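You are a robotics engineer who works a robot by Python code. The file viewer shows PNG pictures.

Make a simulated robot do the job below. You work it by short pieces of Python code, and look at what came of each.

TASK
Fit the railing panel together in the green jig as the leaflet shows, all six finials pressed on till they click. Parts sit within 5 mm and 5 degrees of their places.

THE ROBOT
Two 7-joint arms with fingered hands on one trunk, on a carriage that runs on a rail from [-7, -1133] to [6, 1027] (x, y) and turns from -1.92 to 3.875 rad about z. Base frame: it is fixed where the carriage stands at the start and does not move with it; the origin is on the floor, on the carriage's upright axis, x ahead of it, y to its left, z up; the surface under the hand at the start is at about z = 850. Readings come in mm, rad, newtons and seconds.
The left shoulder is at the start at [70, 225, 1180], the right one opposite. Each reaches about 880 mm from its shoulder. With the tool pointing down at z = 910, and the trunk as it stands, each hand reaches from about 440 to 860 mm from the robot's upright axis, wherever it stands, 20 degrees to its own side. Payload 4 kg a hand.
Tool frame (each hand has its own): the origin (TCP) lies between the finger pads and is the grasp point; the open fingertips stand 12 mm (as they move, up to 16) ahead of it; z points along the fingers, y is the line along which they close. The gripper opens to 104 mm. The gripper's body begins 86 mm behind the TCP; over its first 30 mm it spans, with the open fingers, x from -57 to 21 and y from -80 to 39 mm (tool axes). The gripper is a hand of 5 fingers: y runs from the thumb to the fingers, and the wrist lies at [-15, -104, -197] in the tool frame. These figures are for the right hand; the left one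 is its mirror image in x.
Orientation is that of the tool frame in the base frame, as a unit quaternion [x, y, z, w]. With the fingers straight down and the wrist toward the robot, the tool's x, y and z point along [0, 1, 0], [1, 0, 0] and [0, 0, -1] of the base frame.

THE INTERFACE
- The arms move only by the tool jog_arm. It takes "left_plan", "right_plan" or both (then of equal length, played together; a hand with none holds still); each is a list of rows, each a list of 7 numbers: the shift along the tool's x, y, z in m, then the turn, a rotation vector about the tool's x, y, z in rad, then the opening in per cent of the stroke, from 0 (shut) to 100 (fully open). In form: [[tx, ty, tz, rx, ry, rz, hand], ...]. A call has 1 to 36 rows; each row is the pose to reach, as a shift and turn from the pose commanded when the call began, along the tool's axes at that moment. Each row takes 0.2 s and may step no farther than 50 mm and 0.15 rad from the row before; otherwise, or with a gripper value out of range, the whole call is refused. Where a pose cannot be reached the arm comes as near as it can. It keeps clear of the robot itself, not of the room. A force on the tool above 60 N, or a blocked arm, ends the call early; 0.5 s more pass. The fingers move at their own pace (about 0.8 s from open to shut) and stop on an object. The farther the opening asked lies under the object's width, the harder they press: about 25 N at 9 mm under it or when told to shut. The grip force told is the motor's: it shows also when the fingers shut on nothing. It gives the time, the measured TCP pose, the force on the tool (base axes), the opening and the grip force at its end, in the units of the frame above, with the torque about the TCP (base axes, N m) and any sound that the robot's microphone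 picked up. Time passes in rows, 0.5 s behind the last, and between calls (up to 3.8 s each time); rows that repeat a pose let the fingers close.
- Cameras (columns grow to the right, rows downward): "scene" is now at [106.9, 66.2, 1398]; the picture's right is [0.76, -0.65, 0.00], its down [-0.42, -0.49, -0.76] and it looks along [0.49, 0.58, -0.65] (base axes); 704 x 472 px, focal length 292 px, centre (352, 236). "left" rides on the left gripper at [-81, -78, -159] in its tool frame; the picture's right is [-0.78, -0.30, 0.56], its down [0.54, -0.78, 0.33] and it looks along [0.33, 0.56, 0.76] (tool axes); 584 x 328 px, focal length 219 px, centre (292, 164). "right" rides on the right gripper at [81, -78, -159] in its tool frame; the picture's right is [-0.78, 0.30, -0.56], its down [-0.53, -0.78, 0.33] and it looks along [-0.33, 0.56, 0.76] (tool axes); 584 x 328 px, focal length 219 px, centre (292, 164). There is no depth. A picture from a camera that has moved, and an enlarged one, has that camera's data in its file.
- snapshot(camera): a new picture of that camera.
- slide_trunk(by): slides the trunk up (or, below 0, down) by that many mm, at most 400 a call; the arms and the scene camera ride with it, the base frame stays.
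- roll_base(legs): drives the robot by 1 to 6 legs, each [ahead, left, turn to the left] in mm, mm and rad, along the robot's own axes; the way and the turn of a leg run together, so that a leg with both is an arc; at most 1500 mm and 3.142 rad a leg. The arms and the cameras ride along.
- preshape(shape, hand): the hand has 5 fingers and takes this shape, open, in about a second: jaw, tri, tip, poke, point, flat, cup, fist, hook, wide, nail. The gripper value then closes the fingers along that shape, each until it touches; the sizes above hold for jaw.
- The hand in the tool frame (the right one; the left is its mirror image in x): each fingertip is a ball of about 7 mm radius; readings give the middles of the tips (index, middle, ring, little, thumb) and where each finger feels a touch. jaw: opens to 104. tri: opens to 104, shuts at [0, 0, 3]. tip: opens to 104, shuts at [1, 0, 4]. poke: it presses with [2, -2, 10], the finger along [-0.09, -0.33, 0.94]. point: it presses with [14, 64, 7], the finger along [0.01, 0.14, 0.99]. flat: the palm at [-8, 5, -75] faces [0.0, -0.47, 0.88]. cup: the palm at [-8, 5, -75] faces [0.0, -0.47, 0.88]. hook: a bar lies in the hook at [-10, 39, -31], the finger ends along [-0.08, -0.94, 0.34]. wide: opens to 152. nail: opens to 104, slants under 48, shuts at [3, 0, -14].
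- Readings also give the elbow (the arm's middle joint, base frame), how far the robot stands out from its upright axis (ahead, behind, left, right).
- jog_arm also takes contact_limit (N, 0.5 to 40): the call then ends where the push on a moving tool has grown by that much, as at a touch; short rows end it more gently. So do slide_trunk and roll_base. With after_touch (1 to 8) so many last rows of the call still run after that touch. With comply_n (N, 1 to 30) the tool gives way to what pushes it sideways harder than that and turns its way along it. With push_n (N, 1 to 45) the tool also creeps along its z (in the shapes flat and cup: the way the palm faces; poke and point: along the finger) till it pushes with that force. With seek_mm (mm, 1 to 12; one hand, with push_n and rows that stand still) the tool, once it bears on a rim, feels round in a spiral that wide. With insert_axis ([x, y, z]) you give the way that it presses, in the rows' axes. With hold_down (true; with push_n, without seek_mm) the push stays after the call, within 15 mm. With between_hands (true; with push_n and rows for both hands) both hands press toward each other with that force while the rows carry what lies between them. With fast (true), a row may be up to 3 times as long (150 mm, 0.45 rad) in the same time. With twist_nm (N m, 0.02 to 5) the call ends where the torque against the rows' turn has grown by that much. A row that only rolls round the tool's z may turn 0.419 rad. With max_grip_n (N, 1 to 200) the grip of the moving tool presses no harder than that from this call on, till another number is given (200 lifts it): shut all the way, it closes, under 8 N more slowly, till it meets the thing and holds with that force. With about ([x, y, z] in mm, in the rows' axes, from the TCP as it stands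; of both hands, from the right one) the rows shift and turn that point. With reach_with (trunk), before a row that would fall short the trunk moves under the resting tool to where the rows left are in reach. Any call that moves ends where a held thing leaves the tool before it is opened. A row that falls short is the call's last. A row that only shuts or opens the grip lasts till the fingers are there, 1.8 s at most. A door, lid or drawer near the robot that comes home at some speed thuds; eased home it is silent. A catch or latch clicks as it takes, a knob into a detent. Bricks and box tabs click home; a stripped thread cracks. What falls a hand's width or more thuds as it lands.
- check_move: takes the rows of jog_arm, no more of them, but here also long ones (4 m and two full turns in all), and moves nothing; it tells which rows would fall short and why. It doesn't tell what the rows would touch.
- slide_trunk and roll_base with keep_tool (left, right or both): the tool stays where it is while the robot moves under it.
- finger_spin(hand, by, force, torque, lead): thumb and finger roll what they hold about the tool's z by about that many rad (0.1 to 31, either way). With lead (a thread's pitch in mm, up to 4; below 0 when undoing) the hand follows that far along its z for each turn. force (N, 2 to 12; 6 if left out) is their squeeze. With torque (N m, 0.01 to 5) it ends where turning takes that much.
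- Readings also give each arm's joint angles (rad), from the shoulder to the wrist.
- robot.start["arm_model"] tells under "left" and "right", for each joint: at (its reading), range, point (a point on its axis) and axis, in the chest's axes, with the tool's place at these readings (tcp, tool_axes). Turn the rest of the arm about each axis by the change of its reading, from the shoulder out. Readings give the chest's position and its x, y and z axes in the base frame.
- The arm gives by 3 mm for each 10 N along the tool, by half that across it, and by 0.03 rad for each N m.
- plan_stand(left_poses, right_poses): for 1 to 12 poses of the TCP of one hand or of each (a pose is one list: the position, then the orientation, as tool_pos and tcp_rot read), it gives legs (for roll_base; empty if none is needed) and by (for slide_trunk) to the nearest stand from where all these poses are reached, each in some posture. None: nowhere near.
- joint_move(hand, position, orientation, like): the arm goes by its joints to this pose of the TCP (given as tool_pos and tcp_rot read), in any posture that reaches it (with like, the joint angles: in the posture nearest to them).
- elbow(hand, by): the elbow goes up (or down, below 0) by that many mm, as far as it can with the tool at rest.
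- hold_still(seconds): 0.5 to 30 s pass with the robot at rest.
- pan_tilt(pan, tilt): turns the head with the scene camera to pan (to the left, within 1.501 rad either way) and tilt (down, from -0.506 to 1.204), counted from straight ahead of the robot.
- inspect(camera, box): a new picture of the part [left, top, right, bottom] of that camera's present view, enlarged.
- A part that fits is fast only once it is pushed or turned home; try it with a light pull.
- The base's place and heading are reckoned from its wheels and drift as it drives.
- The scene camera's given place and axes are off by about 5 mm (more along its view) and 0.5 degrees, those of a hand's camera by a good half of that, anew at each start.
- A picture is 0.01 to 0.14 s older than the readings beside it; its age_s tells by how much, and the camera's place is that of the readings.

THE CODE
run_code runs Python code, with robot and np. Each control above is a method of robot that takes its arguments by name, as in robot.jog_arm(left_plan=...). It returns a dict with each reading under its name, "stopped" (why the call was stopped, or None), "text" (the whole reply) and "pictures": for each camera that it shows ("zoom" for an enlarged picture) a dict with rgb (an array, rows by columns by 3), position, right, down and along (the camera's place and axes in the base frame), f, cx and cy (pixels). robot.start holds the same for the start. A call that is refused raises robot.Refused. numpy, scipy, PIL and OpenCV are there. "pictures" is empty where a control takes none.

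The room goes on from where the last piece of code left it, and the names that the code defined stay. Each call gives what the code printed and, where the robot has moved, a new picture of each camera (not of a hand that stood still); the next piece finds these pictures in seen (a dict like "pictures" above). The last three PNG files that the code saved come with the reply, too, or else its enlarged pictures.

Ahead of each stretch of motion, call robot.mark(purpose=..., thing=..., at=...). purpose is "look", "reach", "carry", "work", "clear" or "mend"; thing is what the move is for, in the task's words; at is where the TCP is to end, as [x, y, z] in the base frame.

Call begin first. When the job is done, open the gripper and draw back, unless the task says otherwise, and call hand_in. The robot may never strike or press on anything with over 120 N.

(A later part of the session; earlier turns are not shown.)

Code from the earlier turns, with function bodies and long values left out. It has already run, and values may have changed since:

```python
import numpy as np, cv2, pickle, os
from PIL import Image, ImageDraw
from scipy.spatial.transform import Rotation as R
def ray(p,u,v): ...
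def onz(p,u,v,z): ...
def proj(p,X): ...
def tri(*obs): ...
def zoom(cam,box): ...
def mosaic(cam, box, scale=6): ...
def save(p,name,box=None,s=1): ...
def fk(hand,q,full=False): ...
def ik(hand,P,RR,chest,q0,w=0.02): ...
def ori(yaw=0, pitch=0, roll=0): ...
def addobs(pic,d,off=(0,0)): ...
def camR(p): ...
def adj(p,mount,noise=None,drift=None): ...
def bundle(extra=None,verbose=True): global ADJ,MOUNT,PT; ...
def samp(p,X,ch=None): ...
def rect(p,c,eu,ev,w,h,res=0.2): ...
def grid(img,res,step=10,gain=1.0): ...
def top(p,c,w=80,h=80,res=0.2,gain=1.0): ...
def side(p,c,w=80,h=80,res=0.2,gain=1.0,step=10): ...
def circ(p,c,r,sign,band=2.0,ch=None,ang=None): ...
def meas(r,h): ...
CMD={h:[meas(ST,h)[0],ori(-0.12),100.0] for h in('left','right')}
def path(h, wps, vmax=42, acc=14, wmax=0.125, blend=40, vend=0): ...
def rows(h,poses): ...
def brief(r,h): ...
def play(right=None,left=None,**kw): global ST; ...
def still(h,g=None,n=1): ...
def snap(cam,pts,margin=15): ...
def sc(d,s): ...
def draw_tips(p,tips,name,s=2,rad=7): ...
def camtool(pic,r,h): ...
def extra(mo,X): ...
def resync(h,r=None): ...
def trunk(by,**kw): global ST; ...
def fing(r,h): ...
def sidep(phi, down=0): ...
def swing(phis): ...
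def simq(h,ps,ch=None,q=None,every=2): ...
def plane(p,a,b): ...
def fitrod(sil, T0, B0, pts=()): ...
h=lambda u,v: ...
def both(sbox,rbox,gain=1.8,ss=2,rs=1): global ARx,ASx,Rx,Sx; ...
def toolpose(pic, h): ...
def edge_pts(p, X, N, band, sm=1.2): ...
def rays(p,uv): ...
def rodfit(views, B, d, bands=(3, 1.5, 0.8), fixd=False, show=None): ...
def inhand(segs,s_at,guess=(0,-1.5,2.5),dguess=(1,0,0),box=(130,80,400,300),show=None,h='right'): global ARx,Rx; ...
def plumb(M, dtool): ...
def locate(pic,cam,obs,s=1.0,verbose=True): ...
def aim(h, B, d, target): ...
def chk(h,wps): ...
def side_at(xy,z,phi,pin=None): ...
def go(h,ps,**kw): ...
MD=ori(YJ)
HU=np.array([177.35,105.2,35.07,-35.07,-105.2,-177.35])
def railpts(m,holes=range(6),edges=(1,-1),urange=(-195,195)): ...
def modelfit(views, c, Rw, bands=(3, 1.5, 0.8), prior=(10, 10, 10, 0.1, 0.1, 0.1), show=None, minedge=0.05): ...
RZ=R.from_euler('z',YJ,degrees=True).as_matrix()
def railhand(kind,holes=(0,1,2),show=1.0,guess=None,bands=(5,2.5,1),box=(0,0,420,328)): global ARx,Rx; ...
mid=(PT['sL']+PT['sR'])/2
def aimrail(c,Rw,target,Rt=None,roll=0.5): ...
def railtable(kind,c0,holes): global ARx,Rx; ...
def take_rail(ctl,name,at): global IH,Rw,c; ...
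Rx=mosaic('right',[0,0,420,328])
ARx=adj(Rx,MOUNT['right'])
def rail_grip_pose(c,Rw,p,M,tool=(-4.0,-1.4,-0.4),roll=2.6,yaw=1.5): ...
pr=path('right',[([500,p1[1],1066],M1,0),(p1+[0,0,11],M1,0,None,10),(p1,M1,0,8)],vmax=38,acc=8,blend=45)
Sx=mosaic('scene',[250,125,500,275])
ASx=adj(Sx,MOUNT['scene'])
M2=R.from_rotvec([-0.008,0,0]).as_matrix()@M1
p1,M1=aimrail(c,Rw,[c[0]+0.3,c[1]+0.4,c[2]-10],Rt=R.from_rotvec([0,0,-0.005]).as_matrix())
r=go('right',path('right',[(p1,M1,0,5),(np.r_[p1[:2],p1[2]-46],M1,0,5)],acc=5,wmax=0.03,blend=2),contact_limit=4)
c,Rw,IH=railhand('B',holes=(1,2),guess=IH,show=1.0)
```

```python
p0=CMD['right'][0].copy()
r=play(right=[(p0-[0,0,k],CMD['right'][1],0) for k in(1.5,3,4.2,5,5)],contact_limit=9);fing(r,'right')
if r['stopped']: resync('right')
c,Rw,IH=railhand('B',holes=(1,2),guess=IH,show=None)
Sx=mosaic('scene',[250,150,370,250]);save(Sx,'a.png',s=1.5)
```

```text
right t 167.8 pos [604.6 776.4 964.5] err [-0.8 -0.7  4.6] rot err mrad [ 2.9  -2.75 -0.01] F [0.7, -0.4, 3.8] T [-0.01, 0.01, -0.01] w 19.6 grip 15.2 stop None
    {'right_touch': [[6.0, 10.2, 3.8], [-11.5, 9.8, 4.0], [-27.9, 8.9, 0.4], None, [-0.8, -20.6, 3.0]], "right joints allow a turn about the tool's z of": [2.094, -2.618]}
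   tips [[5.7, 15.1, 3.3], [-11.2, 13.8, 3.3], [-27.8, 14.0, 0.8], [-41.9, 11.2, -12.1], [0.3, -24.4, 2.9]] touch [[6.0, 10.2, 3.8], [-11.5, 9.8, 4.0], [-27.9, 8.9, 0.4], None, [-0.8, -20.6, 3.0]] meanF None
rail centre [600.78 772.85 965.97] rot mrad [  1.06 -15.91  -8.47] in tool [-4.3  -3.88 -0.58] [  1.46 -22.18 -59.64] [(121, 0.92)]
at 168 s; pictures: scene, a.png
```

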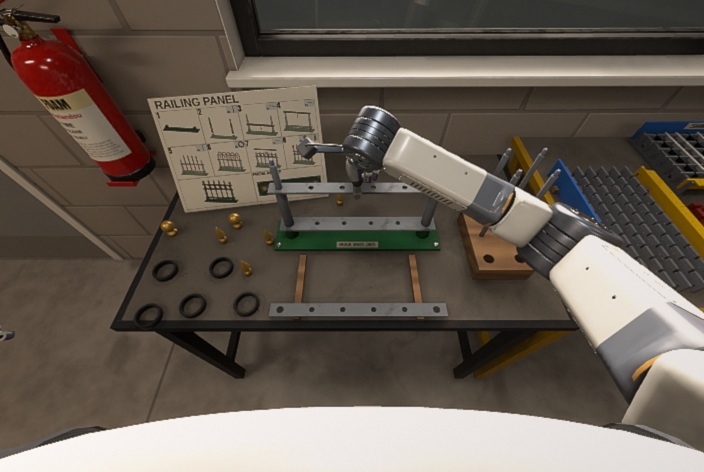

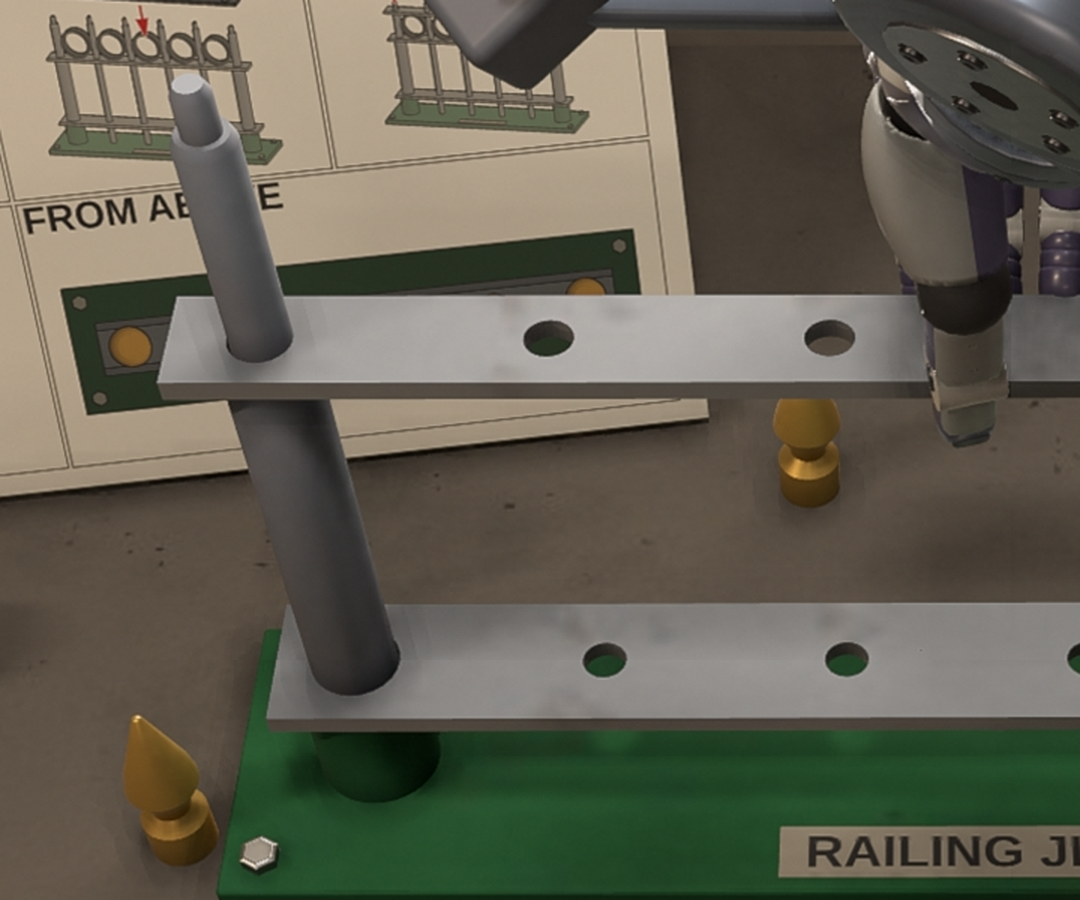

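```python
RB=np.array([601.0,772.45,965.8]);HOLE=[RB+RZ@np.array([0,u,0]) for u in HU];print(np.array(HOLE))
PINB=np.array([0,-1.0,3.2])
def side_at(xy,z,phi,dip=-4,pin=PINB):
    M=sidep(phi,dip);return np.r_[xy[:2],z]-M@pin,M
pc,Mc,_=CMD['right']
g,Mg=side_at(PT['b1'],1008,20)
W0=[(pc+[0,0,42],Mc,40),([510,720,1030],sidep(70,60),36),([470,540,1020],sidep(35,10),34),(g-Mg[:,2]*80,Mg,34),(g,Mg,34,18)]
for hi,ph in((1,65),(2,60),(3,55),(4,35)):
    a,Ma=side_at(HOLE[hi],1196,ph);b,_=side_at(HOLE[hi],1034,ph)
    print(hi,end=' ');chk('right',W0+[(g+[0,0,70],Mg),([550,600,1200],sidep(45,-4)),(a,Ma),(b,Ma),(b-Ma[:,2]*50,Ma)])
pr=path('right',W0,blend=45);print(len(pr));q=simq('right',pr,every=4)
```

```text
[[602.18 949.8  965.8 ]
 [601.7  877.65 965.8 ]
 [601.23 807.52 965.8 ]
 [600.77 737.38 965.8 ]
 [600.3  667.25 965.8 ]
 [599.82 595.1  965.8 ]]
1 every row is in reach
2 every row is in reach
3 every row is in reach
4 every row is in reach
26
4 [ 593.  769. 1006.] [ 1.06  0.33 -1.05  1.75  0.54 -1.62  1.1 ] 0.0 elbow [ 364.  468. 1089.] wrist [ 488.  742. 1201.]
8 [ 527.  730. 1025.] [ 0.81  0.53 -0.87  2.17  0.46 -1.64  1.49] 0.0 elbow [ 301.  404. 1043.] wrist [ 399.  668. 1197.]
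12 [ 496.  658. 1027.] [ 0.37  0.8  -0.65  2.44  0.17 -1.32  1.87] 0.0 elbow [ 177.  326. 1018.] wrist [ 319.  586. 1142.]
16 [ 478.  576. 1022.] [-0.25  0.84 -0.28  2.46 -0.34 -0.88  2.36] 0.0 elbow [  34.  313. 1012.] wrist [ 264.  528. 1069.]
20 [ 482.  462. 1008.] [-0.49  0.41  0.1   2.25 -0.79 -0.43  2.73] 0.0 elbow [-56. 424. 958.] wrist [259. 475. 993.]
24 [ 538.  446. 1006.] [-0.28  0.31  0.08  2.08 -0.86 -0.41  2.74] 0.0 elbow [  3. 458. 925.] wrist [318. 477. 977.]
26 [ 562.  455. 1008.] [-0.2   0.31  0.03  2.03 -0.85 -0.44  2.72] 0.0 elbow [ 28. 458. 920.] wrist [342. 486. 979.]
at 168 s; pictures: scene
```

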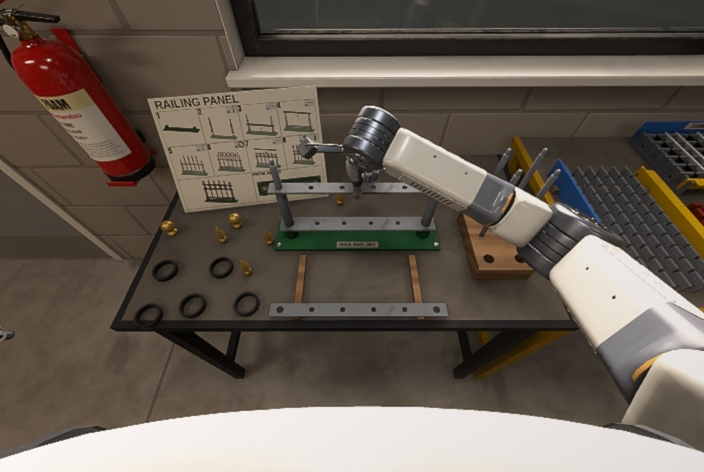

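```python
robot.mark(purpose='clear',thing='middle rail',at=(pc+[0,0,42]).tolist())
r=play(right=[(pc+[0,0,3.5],Mc,40),(pc+[0,0,4],Mc,40)])
robot.mark(purpose='reach',thing='first bar',at=g.tolist())
r=go('right',path('right',[(pc+[0,0,48],Mc,40)]+W0[1:],blend=45));print(r['right_elbow'],r['right_joint angles'])
def bar_at_stand(name,show=1.2):
    global Rx,ARx,Sx,ASx
    Rx=mosaic('right',[200,120,460,328]);ARx=adj(Rx,MOUNT['right']);B0=np.r_[PT[name][:2],785]
    Sx=snap('scene',[B0+[0,0,40],B0+[0,0,262]],14);ASx=adj(Sx,MOUNT['scene'])
    B,d,info=rodfit([(ARx,[(195,238,6.0),(95,130,6.0)]),(ASx,[(50,170,6.0)])],B0,[0,0,1],bands=(3,1.5,0.8),show=show);print(B,d*1e3,info)
    p,M=toolpose(Rx,'right');c=M.T@(B-p);dd=M.T@d;c=c-dd*c[0]/dd[0];print('tool',p,'bar in tool',c,dd*1e3);return c
cb=bar_at_stand('b1')
```

```text
right t 168.7 pos [604.3 776.5 964.4] err [-1.1 -0.6  0.5] rot err mrad [-1.45  1.38  0.  ] F [-0.3, -0.2, 0.2] T [-0.01, -0.01, -0.01] w 38.8 grip 0.2 stop None
    {"right joints allow a turn about the tool's z of": [2.094, -2.618]}
right t 174.4 pos [ 559.   455.6 1007.6] err [-2.98  0.93 -0.18] rot err mrad [ 0.96 -1.83 -0.61] F [-0.2, 0.3, -0.3] T [-0.05, -0.01, -0.01] w 35.5 grip 0.0 stop None
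    {"right joints allow a turn about the tool's z of": [2.443, -0.349]}
[25.7, 493.4, 914.6] [-0.206, 0.204, 0.101, 2.035, -0.75, -0.365, 2.545]
[562.06 458.55 785.  ] [   2.62   -0.71 1000.  ] [(6.0, 1, 29, -0.05, 0.9), (6.0, -1, 29, -0.05, 0.5), (6.0, 1, 24, -0.07, 0.6), (6.0, -1, 24, -0.02, 0.8), (6.0, 1, 80, -0.04, 1.0), (6.0, -1, 80, -0.46, 0.3)]
tool [ 559.54  455.8  1008.77] bar in tool [ 0.   -1.38  3.82] [997.22  -1.66  74.44]
at 174 s; pictures: scene, right, fit0.png, fit1.png
```

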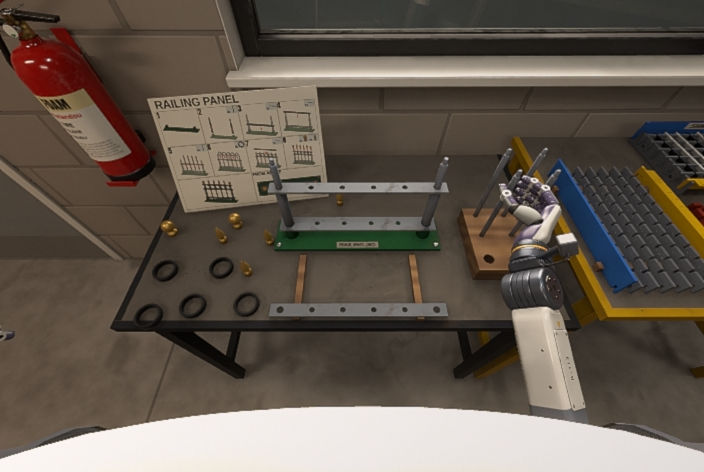

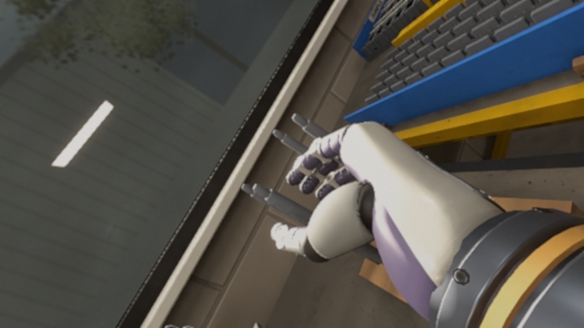

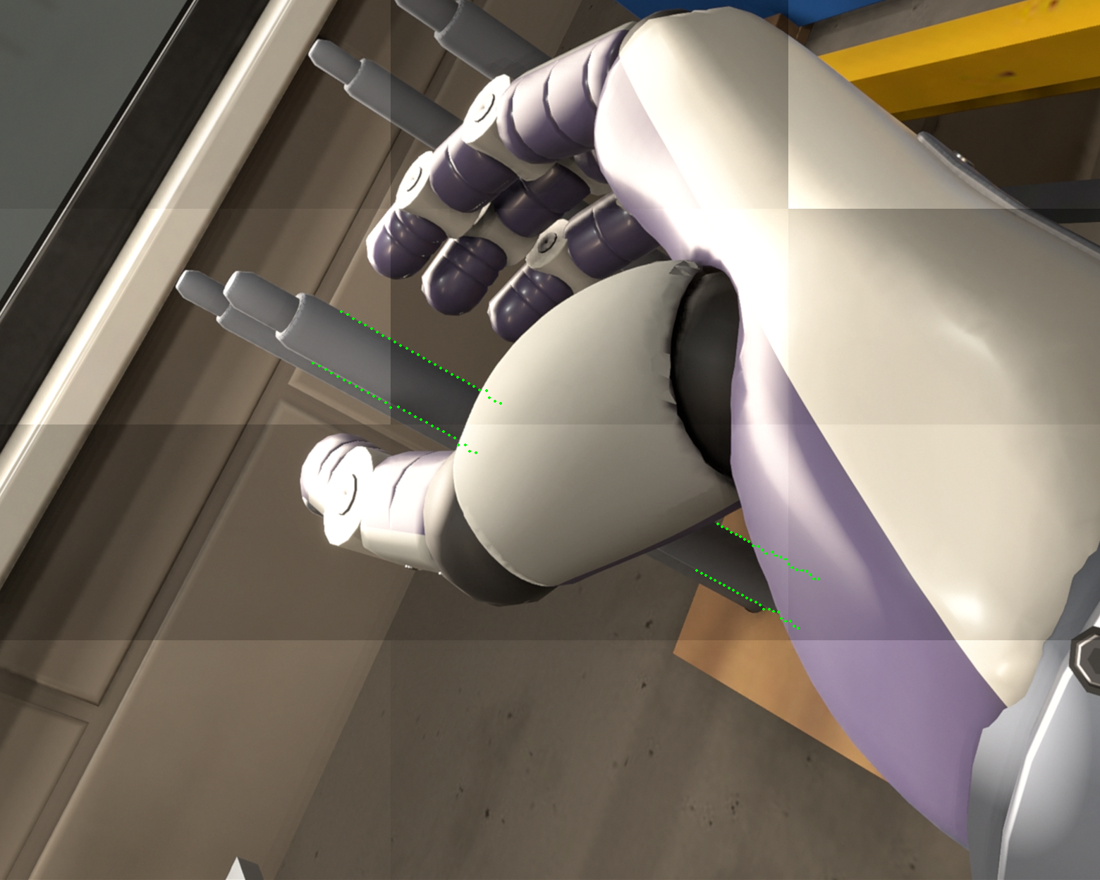

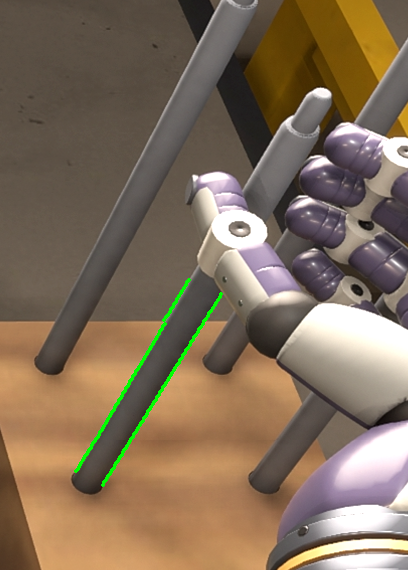

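```python
def take_bar(cb,name,at,force=9):
    p0,M0,_=CMD['right'];g=p0+M0@np.array([0,cb[1]+1.3,cb[2]-3.3])
    r=play(right=[(g,M0,24),(g,M0,0),(g,M0,0)],max_grip_n=7);fing(r,'right')
    t=r.get('right_touch')
    if not(t and t[0] and t[4]): print('no grip');return False
    robot.mark(purpose='carry',thing=name,at=at)
    r=play(right=path('right',[(g+[0,0,30],M0,0,12)],acc=7)+[(g+[0,0,30],M0,0)]*2,max_grip_n=force);fing(r,'right');return True
if take_bar(cb,'first bar',[600,876,1034]):
    c_,d_=inhand([(195,238,6.0),(110,135,6.0)],223,guess=(0,-1.3,3.3),dguess=(1,0,0.07),box=(200,120,460,328),show=1.2)
```

```text
right t 176.3 pos [ 560.   453.6 1008.7] err [-2.43 -1.32  0.89] rot err mrad [ 0.96 -1.83 -0.61] F [-0.2, -0.2, 0.5] T [-0.03, -0.05, 0.03] w 3.9 grip 6.9 stop None
    {'right_mean force': [0.19, -0.05, 0.12], 'right_touch': [[5.3, 4.4, 5.5], [-10.5, 3.3, 4.7], [-28.1, 3.8, 3.1], None, [-0.1, -6.8, 6.8]], "right joints allow a turn about the tool's z of": [2.443, -0.349]}
   tips [[6.1, 9.0, 4.1], [-11.6, 10.2, 4.7], [-27.8, 10.0, 0.2], [-42.5, 6.5, -12.2], [0.0, -11.3, 3.0]] touch [[5.3, 4.4, 5.5], [-10.5, 3.3, 4.7], [-28.1, 3.8, 3.1], None, [-0.1, -6.8, 6.8]] meanF [0.19, -0.05, 0.12]
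right t 178.0 pos [ 558.4  452.7 1038.2] err [-4.03 -2.22  0.39] rot err mrad [ 0.47  0.96 -0.6 ] F [-2.4, -0.2, -0.3] T [-0.01, 0.02, 0.07] w 0.2 grip 5.0 stop None
    {'right_mean force': [-2.99, -0.07, -1.01], 'right_touch': [None, None, None, None, [-4.3, -5.2, 8.2]], "right joints allow a turn about the tool's z of": [2.443, -0.349]}
   tips [[6.0, 5.8, 3.6], [-11.3, 4.8, 1.7], [-27.8, 8.0, 0.0], [-42.0, 4.6, -11.2], [-1.2, -6.2, 2.4]] touch [None, None, None, None, [-4.3, -5.2, 8.2]] meanF [-2.99, -0.07, -1.01]
in hand: at [  0.   -23.76 -39.36] dir mrad [-174.46 -340.36] world lean [-440.34   25.19] [(6.0, 1, 28, 0.07, 0.5), (6.0, -1, 26, -0.05, 0.4), (6.0, 1, 17, -0.0, 0.9), (6.0, -1, 17, 0.01, 0.8)]
at 178 s; pictures: scene, right, fit0.png
```

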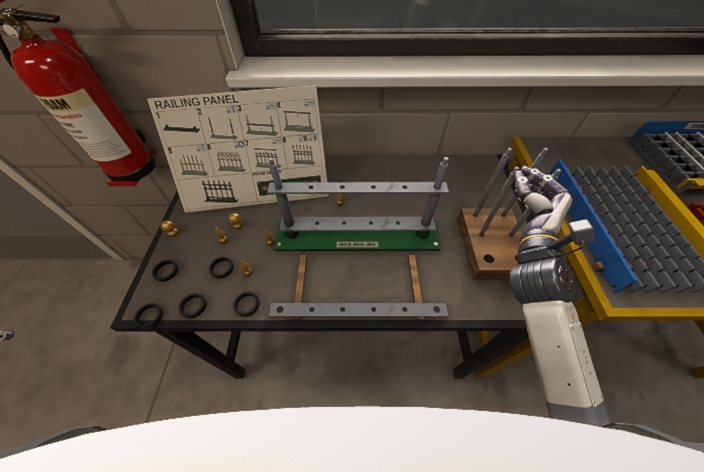

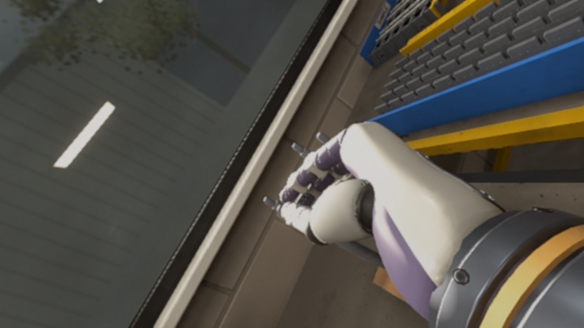

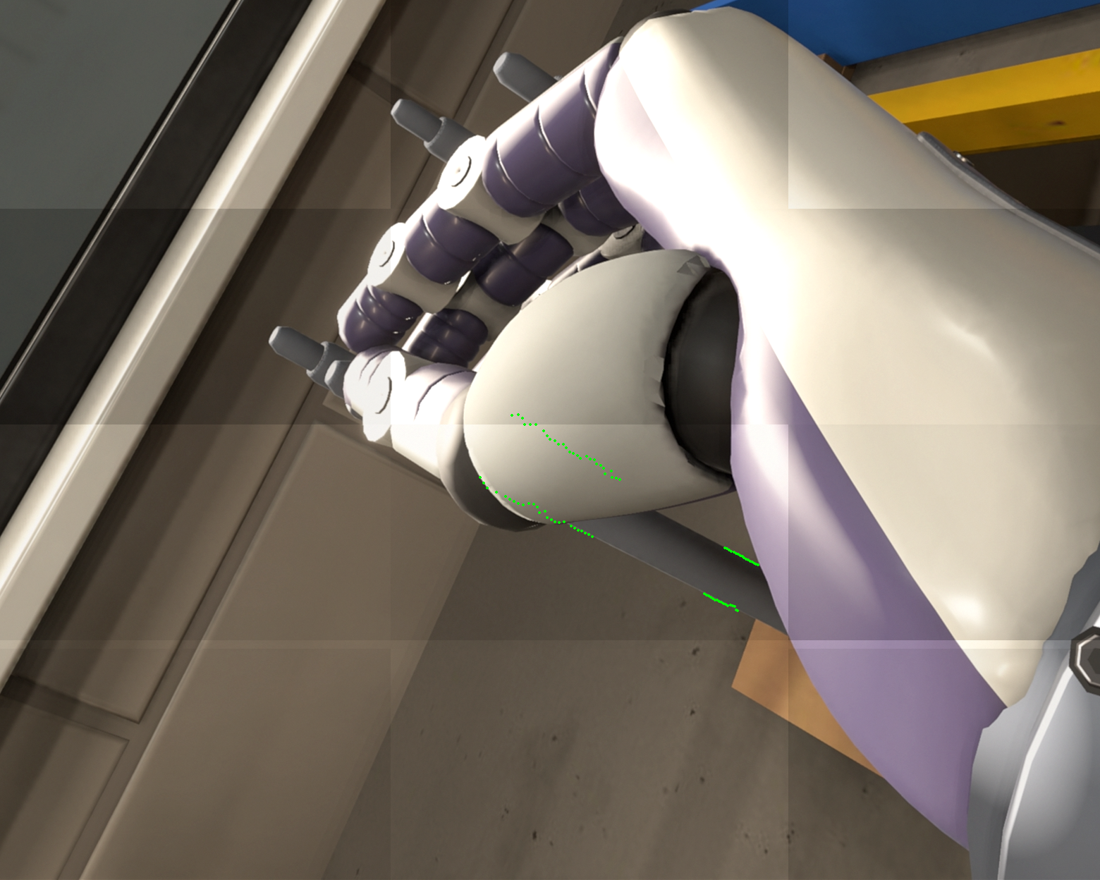

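```python
robot.mark(purpose='mend',thing='first bar',at=[510,436,1038])
p0,M0,_=CMD['right']
r=play(right=path('right',[(p0-M0[:,2]*55,M0,10)],vmax=25,acc=10))
r=robot.preshape(shape='hook',hand='right');ST=r;CMD['right'][2]=100;brief(r,'right');fing(r,'right')
def handpics(n):
    global Rx,Sx,ARx,ASx
    Rx=mosaic('right',[200,60,470,300]);ARx=adj(Rx,MOUNT['right']);p,M=toolpose(Rx,'right')
    Sx=snap('scene',[p+M@np.array(v) for v in[(60,80,10),(-60,-60,10),(60,-60,-110),(-60,80,-110),(60,80,-110)]],6);ASx=adj(Sx,MOUNT['scene'])
    a=Image.fromarray(np.clip(Rx['rgb']*1.2,0,255).astype(np.uint8));a=a.resize((int(a.width*800/a.height),800),Image.LANCZOS)
    b=Image.fromarray(np.clip(Sx['rgb']*1.2,0,255).astype(np.uint8));b=b.resize((int(b.width*800/b.height),800),Image.LANCZOS)
    save(np.hstack([np.array(a),np.array(b)]),n)
handpics('a.png')
r=play(right=still('right',0,1),max_grip_n=10);fing(r,'right');handpics('b.png')
```

```text
right t 179.3 pos [ 508.1  435.3 1035.2] err [-2.77 -0.85  1.22] rot err mrad [ 2.4  -1.57 -1.96] F [-0.6, -0.8, -0.5] T [-0.04, -0.01, -0.01] w 10.4 grip 0.1 stop None
    {"right joints allow a turn about the tool's z of": [2.269, -0.349]}
right t 180.9 pos [ 508.5  435.5 1035.2] err [-2.37 -0.65  1.22] rot err mrad [ 3.74 -1.34 -0.52] F [-1.2, -0.1, 0.4] T [-0.03, -0.02, 0.0] w 40.1 grip 0.1 stop None
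   tips [[8.4, 33.4, -17.4], [-10.6, 38.2, -9.0], [-28.0, 33.5, -13.5], [-47.1, 25.7, -28.1], [48.7, 49.6, -42.1]] touch None meanF None
right t 183.8 pos [ 508.5  435.4 1035.2] err [-2.37 -0.75  1.22] rot err mrad [ 3.74 -1.34 -0.52] F [0.0, 0.2, 0.2] T [0.02, 0.0, 0.02] w 2.8 grip 9.9 stop None
    {'right_mean force': [0.0, -0.08, -0.06], "right joints allow a turn about the tool's z of": [2.269, -0.349]}
   tips [[8.4, 3.7, -53.1], [-8.9, 2.2, -49.4], [-27.3, 0.7, -54.1], [-44.4, -0.9, -59.1], [39.5, 52.9, -42.1]] touch None meanF [0.0, -0.08, -0.06]
at 184 s; pictures: scene, right
```

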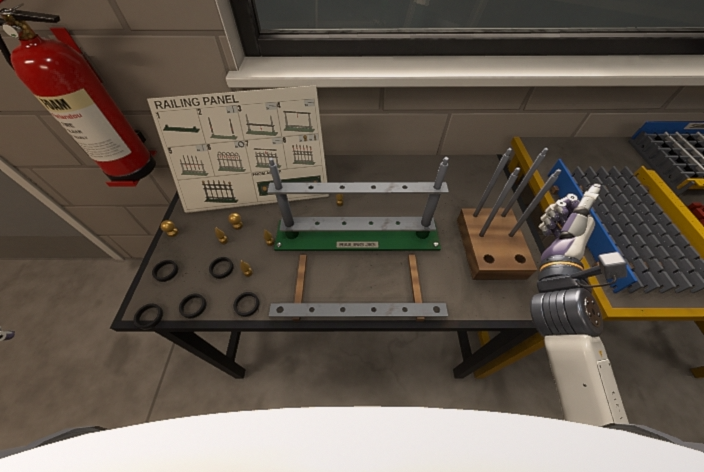

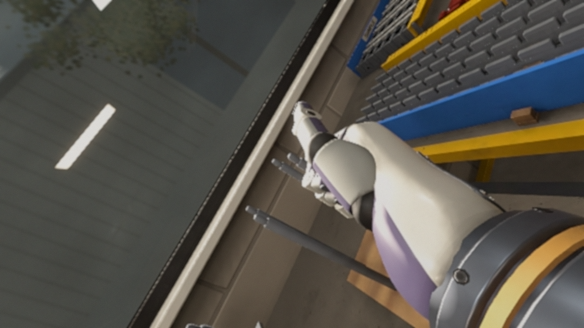

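View /workdir/runs/start0/a.png

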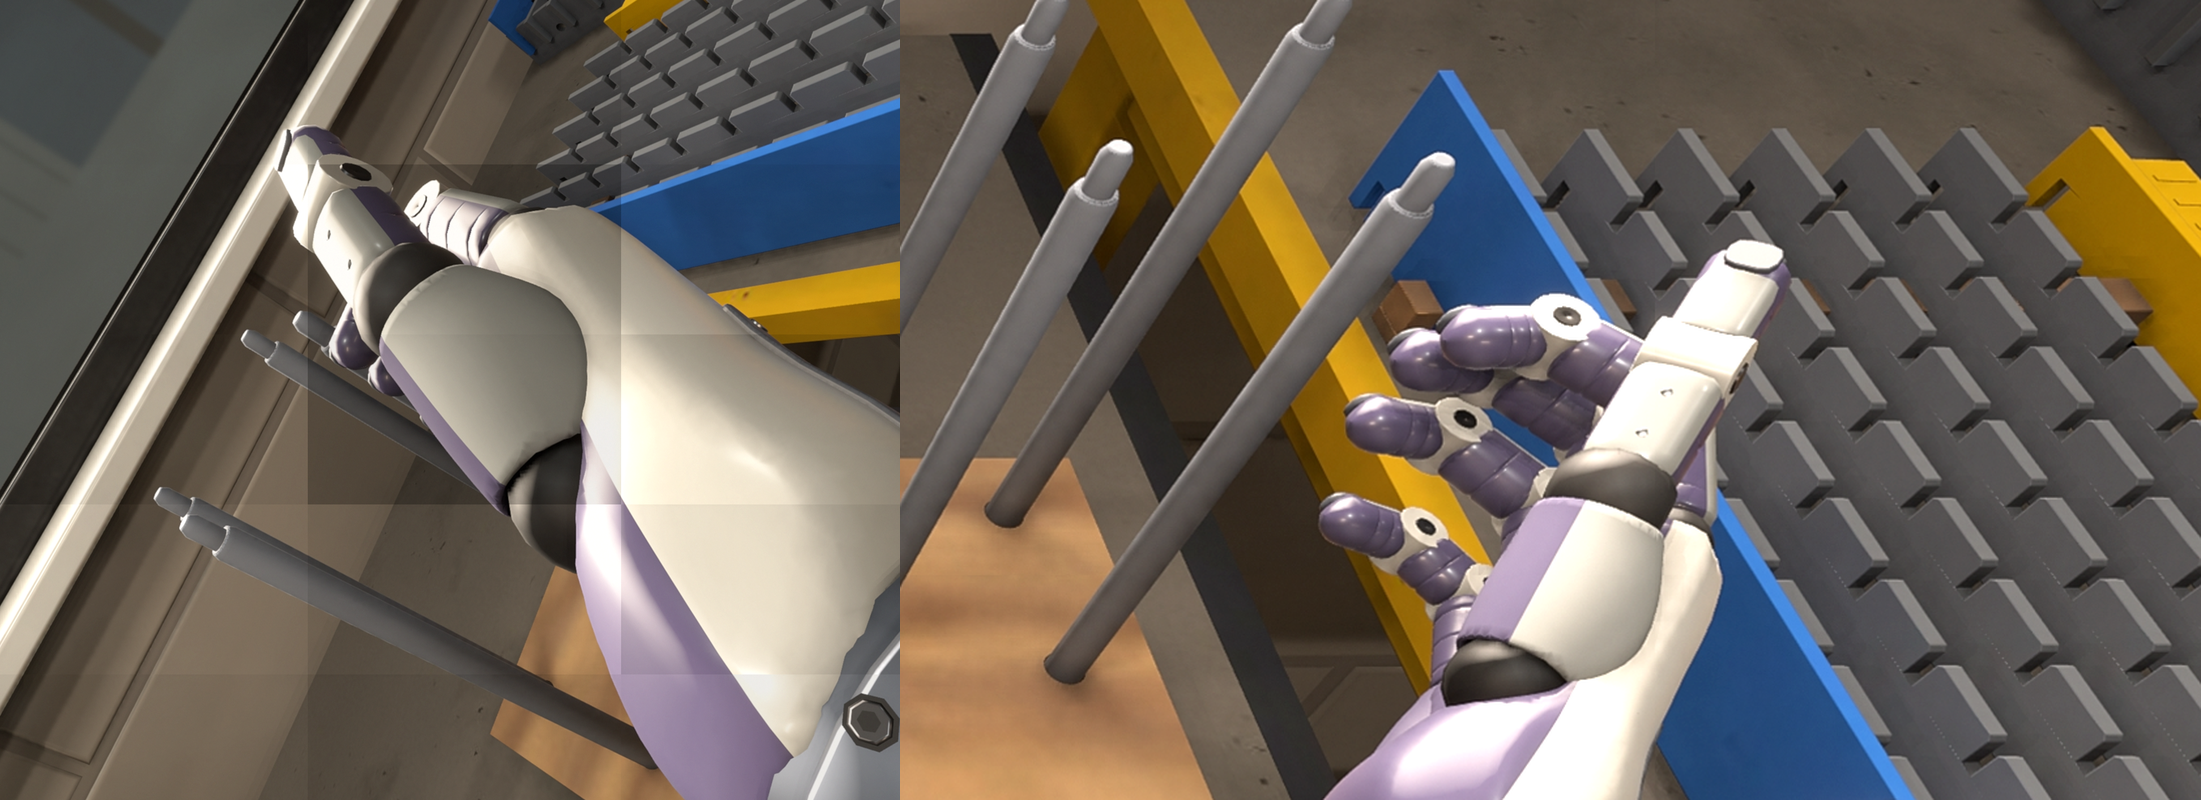

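View /workdir/runs/start0/b.png

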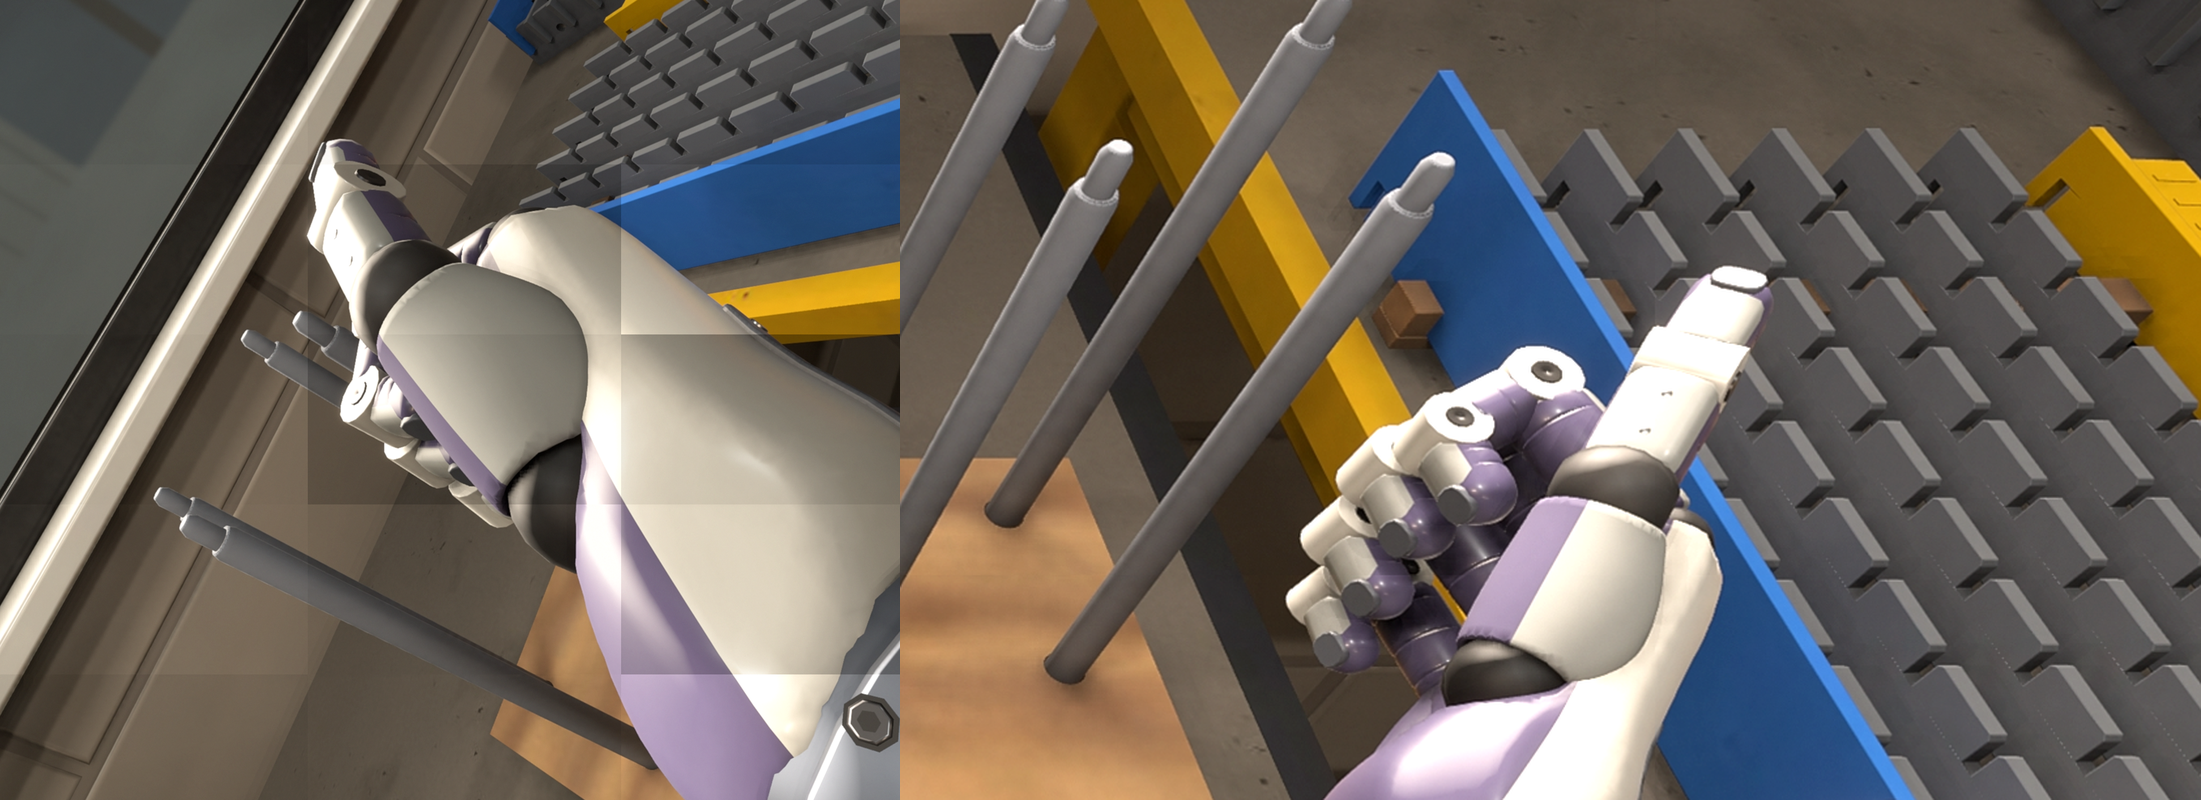

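```python
p,M=toolpose(Rx,'right');ks=Sx['rgb'].shape[0]/800;kr=Rx['rgb'].shape[0]/800
X,e=tri((ASx,(1459-900)*ks,415*ks),(ARx,357*kr,395*kr));print('DIP',M.T@(X-p),e)
def ontoolx(pic,u,v,x):
    o,d=ray(pic,u,v);o=M.T@(o-p);d=M.T@d;return o+d*(x-o[0])/d[0]
xs=(M.T@(X-p))[0]
for n,uv in dict(PIP=(1545,371),DIPopen=(1567,316),ringDIPopen=(1466,418)).items(): print(n,ontoolx(ASx,(uv[0]-900)*ks,uv[1]*ks,xs if 'ring' not in n else xs-36))
print('PIP open',ontoolx(ARx,419*kr,207*kr,xs))
img=rect(ASx,p+M@np.array([10,15,-50]),M[:,1],-M[:,2],100,100,0.125);save(grid(img,0.125,gain=1.2),'a.png')
```

```text
DIP [ 13.58   6.84 -35.48] [0.0, 0.0]
PIP [ 13.58  34.87 -31.72]
DIPopen [ 13.58  51.79 -20.21]
ringDIPopen [-22.42  49.95 -21.29]
PIP open [ 13.58  69.12 -36.4 ]
at 184 s; pictures: a.png
```

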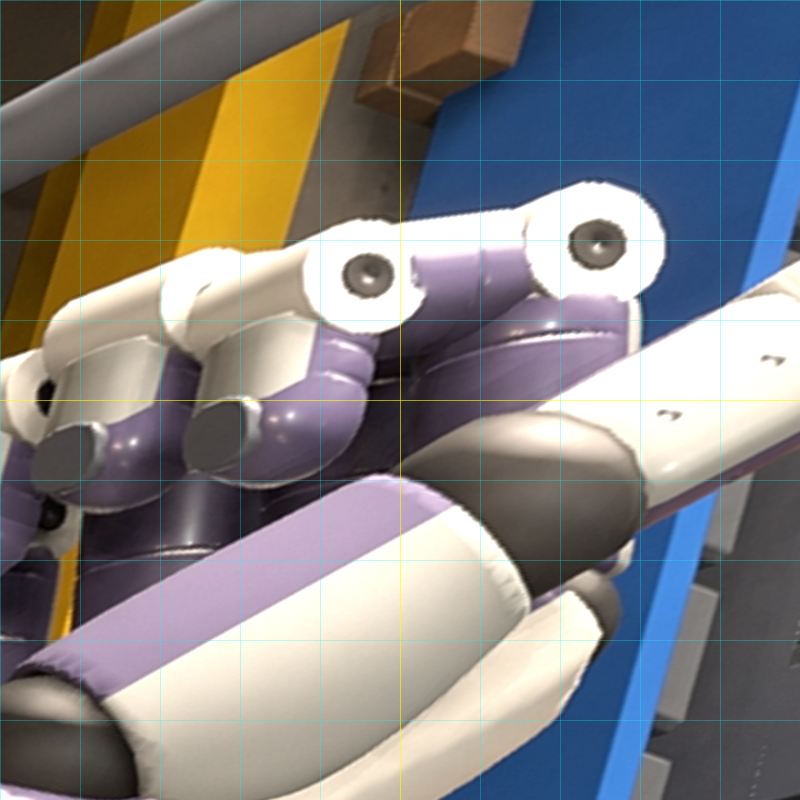

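```python
robot.mark(purpose='reach',thing='first bar',at=[563,459,1013])
p0,M0,_=CMD['right']
pr=path('right',[([515,445,1095],sidep(40,35),0),([PT['b1'][0]-1,PT['b1'][1]+1.5,1085],MD,0)],blend=60)
r=go('right',pr);print(r['right_joint angles'],r['right_elbow'])
r=robot.preshape(shape='tri',hand='right');ST=r;CMD['right'][2]=100;brief(r,'right');fing(r,'right')
p0=CMD['right'][0]
r=play(right=[(p0-[0,0,3],MD,60),(p0-[0,0,9],MD,35),(p0-[0,0,16],MD,24),(p0-[0,0,21],MD,24)]);fing(r,'right')
```

```text
right t 188.2 pos [ 560.8  457.3 1085.5] err [-2.83 -0.9   0.5 ] rot err mrad [ 2.81 -5.66 -6.09] F [-0.2, 0.2, 0.1] T [-0.01, 0.02, -0.01] w 1.3 grip 10.1 stop None
    {"right joints allow a turn about the tool's z of": [2.269, -2.618]}
[-0.653, 2.112, 0.532, 1.958, 1.36, -0.778, 0.955] [199.1, 279.0, 1376.8]
right t 189.1 pos [ 560.7  457.5 1085.4] err [-2.93 -0.7   0.4 ] rot err mrad [ 2.81 -5.66 -6.09] F [-0.3, -1.0, -0.4] T [-0.02, -0.01, -0.01] w 93.6 grip 0.2 stop None
   tips [[9.1, 54.6, 3.9], [-8.7, 52.4, 3.6], [-24.6, -6.2, -57.0], [-38.1, -6.9, -61.6], [8.3, -51.9, 4.2]] touch None meanF None
right t 190.6 pos [ 560.1  457.9 1065.3] err [-3.53 -0.3   1.3 ] rot err mrad [ 2.81 -5.66 -6.09] F [-0.2, 0.2, 0.1] T [0.02, 0.03, -0.02] w 27.7 grip 2.0 stop None
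    {"right joints allow a turn about the tool's z of": [2.094, -2.443]}
   tips [[8.7, 19.8, 4.6], [-9.0, 22.2, 4.0], [-25.1, -7.5, -55.6], [-36.9, -7.7, -61.5], [0.8, -22.3, 2.6]] touch None meanF None
at 191 s; pictures: scene, right
```

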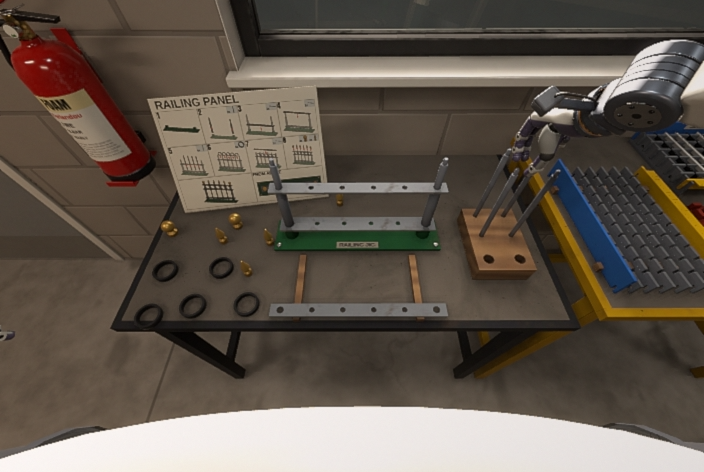

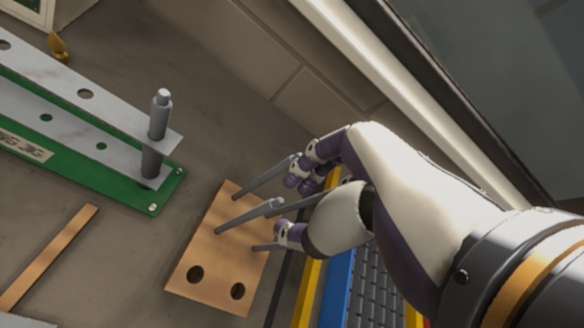

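```python
def barfit(B0,segsR,segsS,show=None,sbox=None,d0=(0,0,1),bands=(3,1.5,0.8),L=259):
    global Rx,ARx,Sx,ASx
    B0=np.array(B0,float);d0=np.array(d0,float)
    Rx=snap('right',[B0,B0+d0*L],22);ARx=adj(Rx,MOUNT['right']);Sx=snap('scene',[B0,B0+d0*L],16);ASx=adj(Sx,MOUNT['scene'])
    B,d,info=rodfit([(ARx,segsR),(ASx,segsS)],B0,d0,bands=bands,show=show)
    p,M=toolpose(Rx,'right');c=M.T@(B-p);dd=M.T@d;c=c+dd*(4-c[2])/dd[2]
    print('foot',B,'lean',d[:2]*1e3,'tool',p,'axis at the tips',c,[(i[3],i[4]) for i in info]);return B,d,c
B,d,cb=barfit([*PT['b1'][:2],785],[(55,235,6.0)],[(55,235,6.0)],show=1.2)
for hi in(1,4):
    chk('right',[([563,458,1013],MD),([563,458,1070],MD),([555,600,1205],MD),([*HOLE[hi][:2],1205],MD),([*HOLE[hi][:2],1018],MD),([*HOLE[hi][:2],1075],MD),([564,382,1075],MD)])
```

```text
foot [559.37 459.83 785.08] lean [ 63.16 -22.4 ] tool [ 561.27  458.56 1066.01] axis at the tips [-4.78 15.68  4.  ] [(-0.01, 0.8), (-0.32, 0.3), (-0.56, 0.0), (-0.04, 1.0)]
right hand would fall short: row 4, 5, 6, 7 (row 4: joint 1, 2 at its end (1 is at the shoulder); short by 179.0 mm and 0.0 rad; another posture of the arm reaches the last pose; with reach_with the robot looks for a place from which the rows are in reach)
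right hand would fall short: row 5 (row 5: joint 1, 2 at its end (1 is at the shoulder); short by 21.0 mm and 0.0 rad; another posture of the arm reaches the last pose; with reach_with the robot looks for a place from which the rows are in reach)
at 191 s; pictures: scene, fit0.png, fit1.png
```

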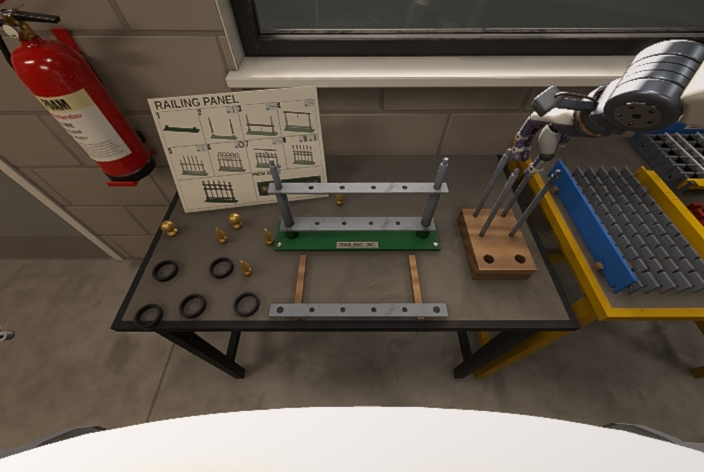

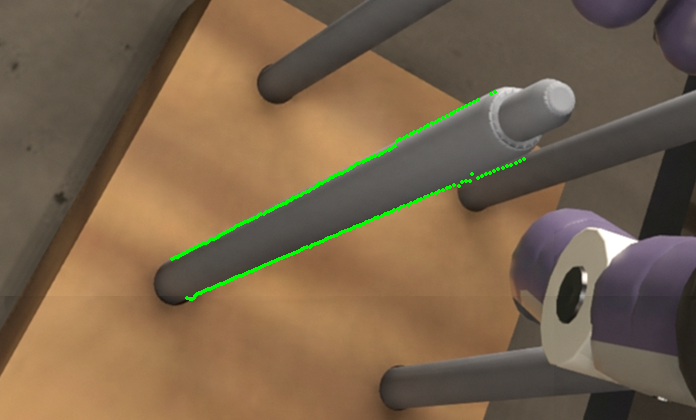

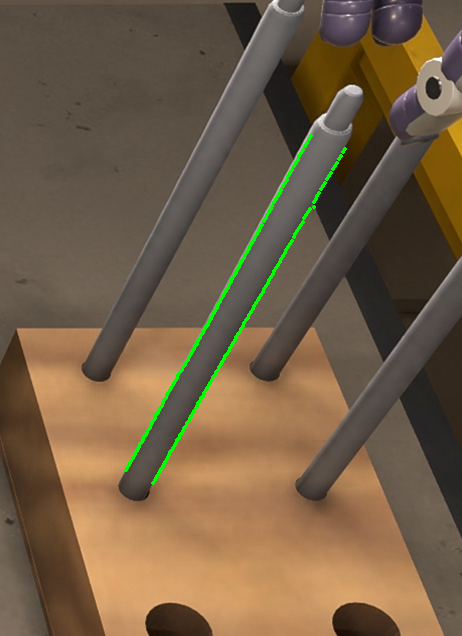

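```python
tipR=onz(ARx,561,98,1044.3);tipS=onz(ASx,355,90,1044.3);print(tipR,tipS)
ch=np.array(ST['chest position']);qn=np.array(ST['right_joint angles'])
qa,e,a=ik('right',np.array([561,458,1110.]),MD,ch,qn);print(qa,e)
for seed in([1.33,1.12,-1.4,1.56,1.16,-0.95,0.54],[0.5,1.3,-0.7,1.9,0.8,-1.1,1.0],[0.2,0.9,-0.4,1.9,0.6,-1.4,1.0]):
    qb,e,a=ik('right',np.array([563,458,1110.]),MD,ch,np.array(seed));print('target',qb,round(e,1),fk('right',qb,True)[2][3]+ch)
    print([ (fk('right',qa+(qb-qa)*t)[0]+ch).round().tolist() for t in(0.2,0.4,0.6,0.8)])
```

```text
[ 569.73  459.89 1044.3 ] [ 569.47  459.72 1044.3 ]
[-0.61  2.11  0.56  1.95  1.44 -0.83  0.89] 0.005019885337740624
target [ 1.52  1.22 -1.31  1.94  1.2  -1.3   0.75] 0.0 [ 212.13  249.83 1240.07]
[[528.0, 345.0, 1130.0], [502.0, 305.0, 1110.0], [508.0, 331.0, 1082.0], [536.0, 394.0, 1080.0]]
target [ 1.02  1.07 -0.66  1.94  1.05 -1.53  0.64] 0.0 [ 230.74  268.67 1164.75]
[[533.0, 354.0, 1129.0], [508.0, 309.0, 1114.0], [508.0, 323.0, 1089.0], [533.0, 379.0, 1083.0]]
target [ 0.84  0.9  -0.37  1.94  0.92 -1.71  0.52] 0.0 [ 249.37  299.63 1111.5 ]
[[534.0, 352.0, 1130.0], [507.0, 304.0, 1114.0], [507.0, 315.0, 1087.0], [532.0, 372.0, 1080.0]]
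at 191 s; pictures: none, as the robot has not moved
```

```python
robot.mark(purpose='mend',thing='first bar',at=[565,458,1115])
r=go('right',path('right',[([562,458,1128],MD,24)]))
r=robot.joint_move(hand='right',position=[565,458,1118],orientation=R.from_matrix(MD).as_quat().tolist(),like=[1.45,1.2,-1.25,1.94,1.2,-1.3,0.75]);ST=r
CMD['right'][0]=np.array([565,458,1118.]);CMD['right'][1]=MD;brief(r,'right');print(r['right_joint angles'],r['right_elbow'])
for hi in(1,4):
    chk('right',[([563,458,1013],MD),([563,458,1070],MD),([555,600,1205],MD),([*HOLE[hi][:2],1205],MD),([*HOLE[hi][:2],1018],MD),([*HOLE[hi][:2],1075],MD),([564,382,1075],MD)])
```

```text
right t 192.1 pos [ 559.4  458.  1127.6] err [-2.6  0.  -0.4] rot err mrad [ 2.81 -5.66 -6.09] F [-0.5, 0.3, -0.8] T [-0.01, -0.03, -0.02] w 25.4 grip 0.1 stop None
    {"right joints allow a turn about the tool's z of": [2.094, -2.793]}
right t 196.5 pos [ 564.8  458.7 1117.8] err [-0.2  0.7 -0.2] rot err mrad [-1.42 -1.41 -4.68] F [0.7, -0.4, -0.2] T [-0.02, -0.02, -0.02] w 25.4 grip 0.1 stop None
[1.442, 1.192, -1.185, 1.927, 1.187, -1.349, 0.731] [218.9, 252.3, 1229.0]
every row is in reach
every row is in reach
at 197 s; pictures: scene, right
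```

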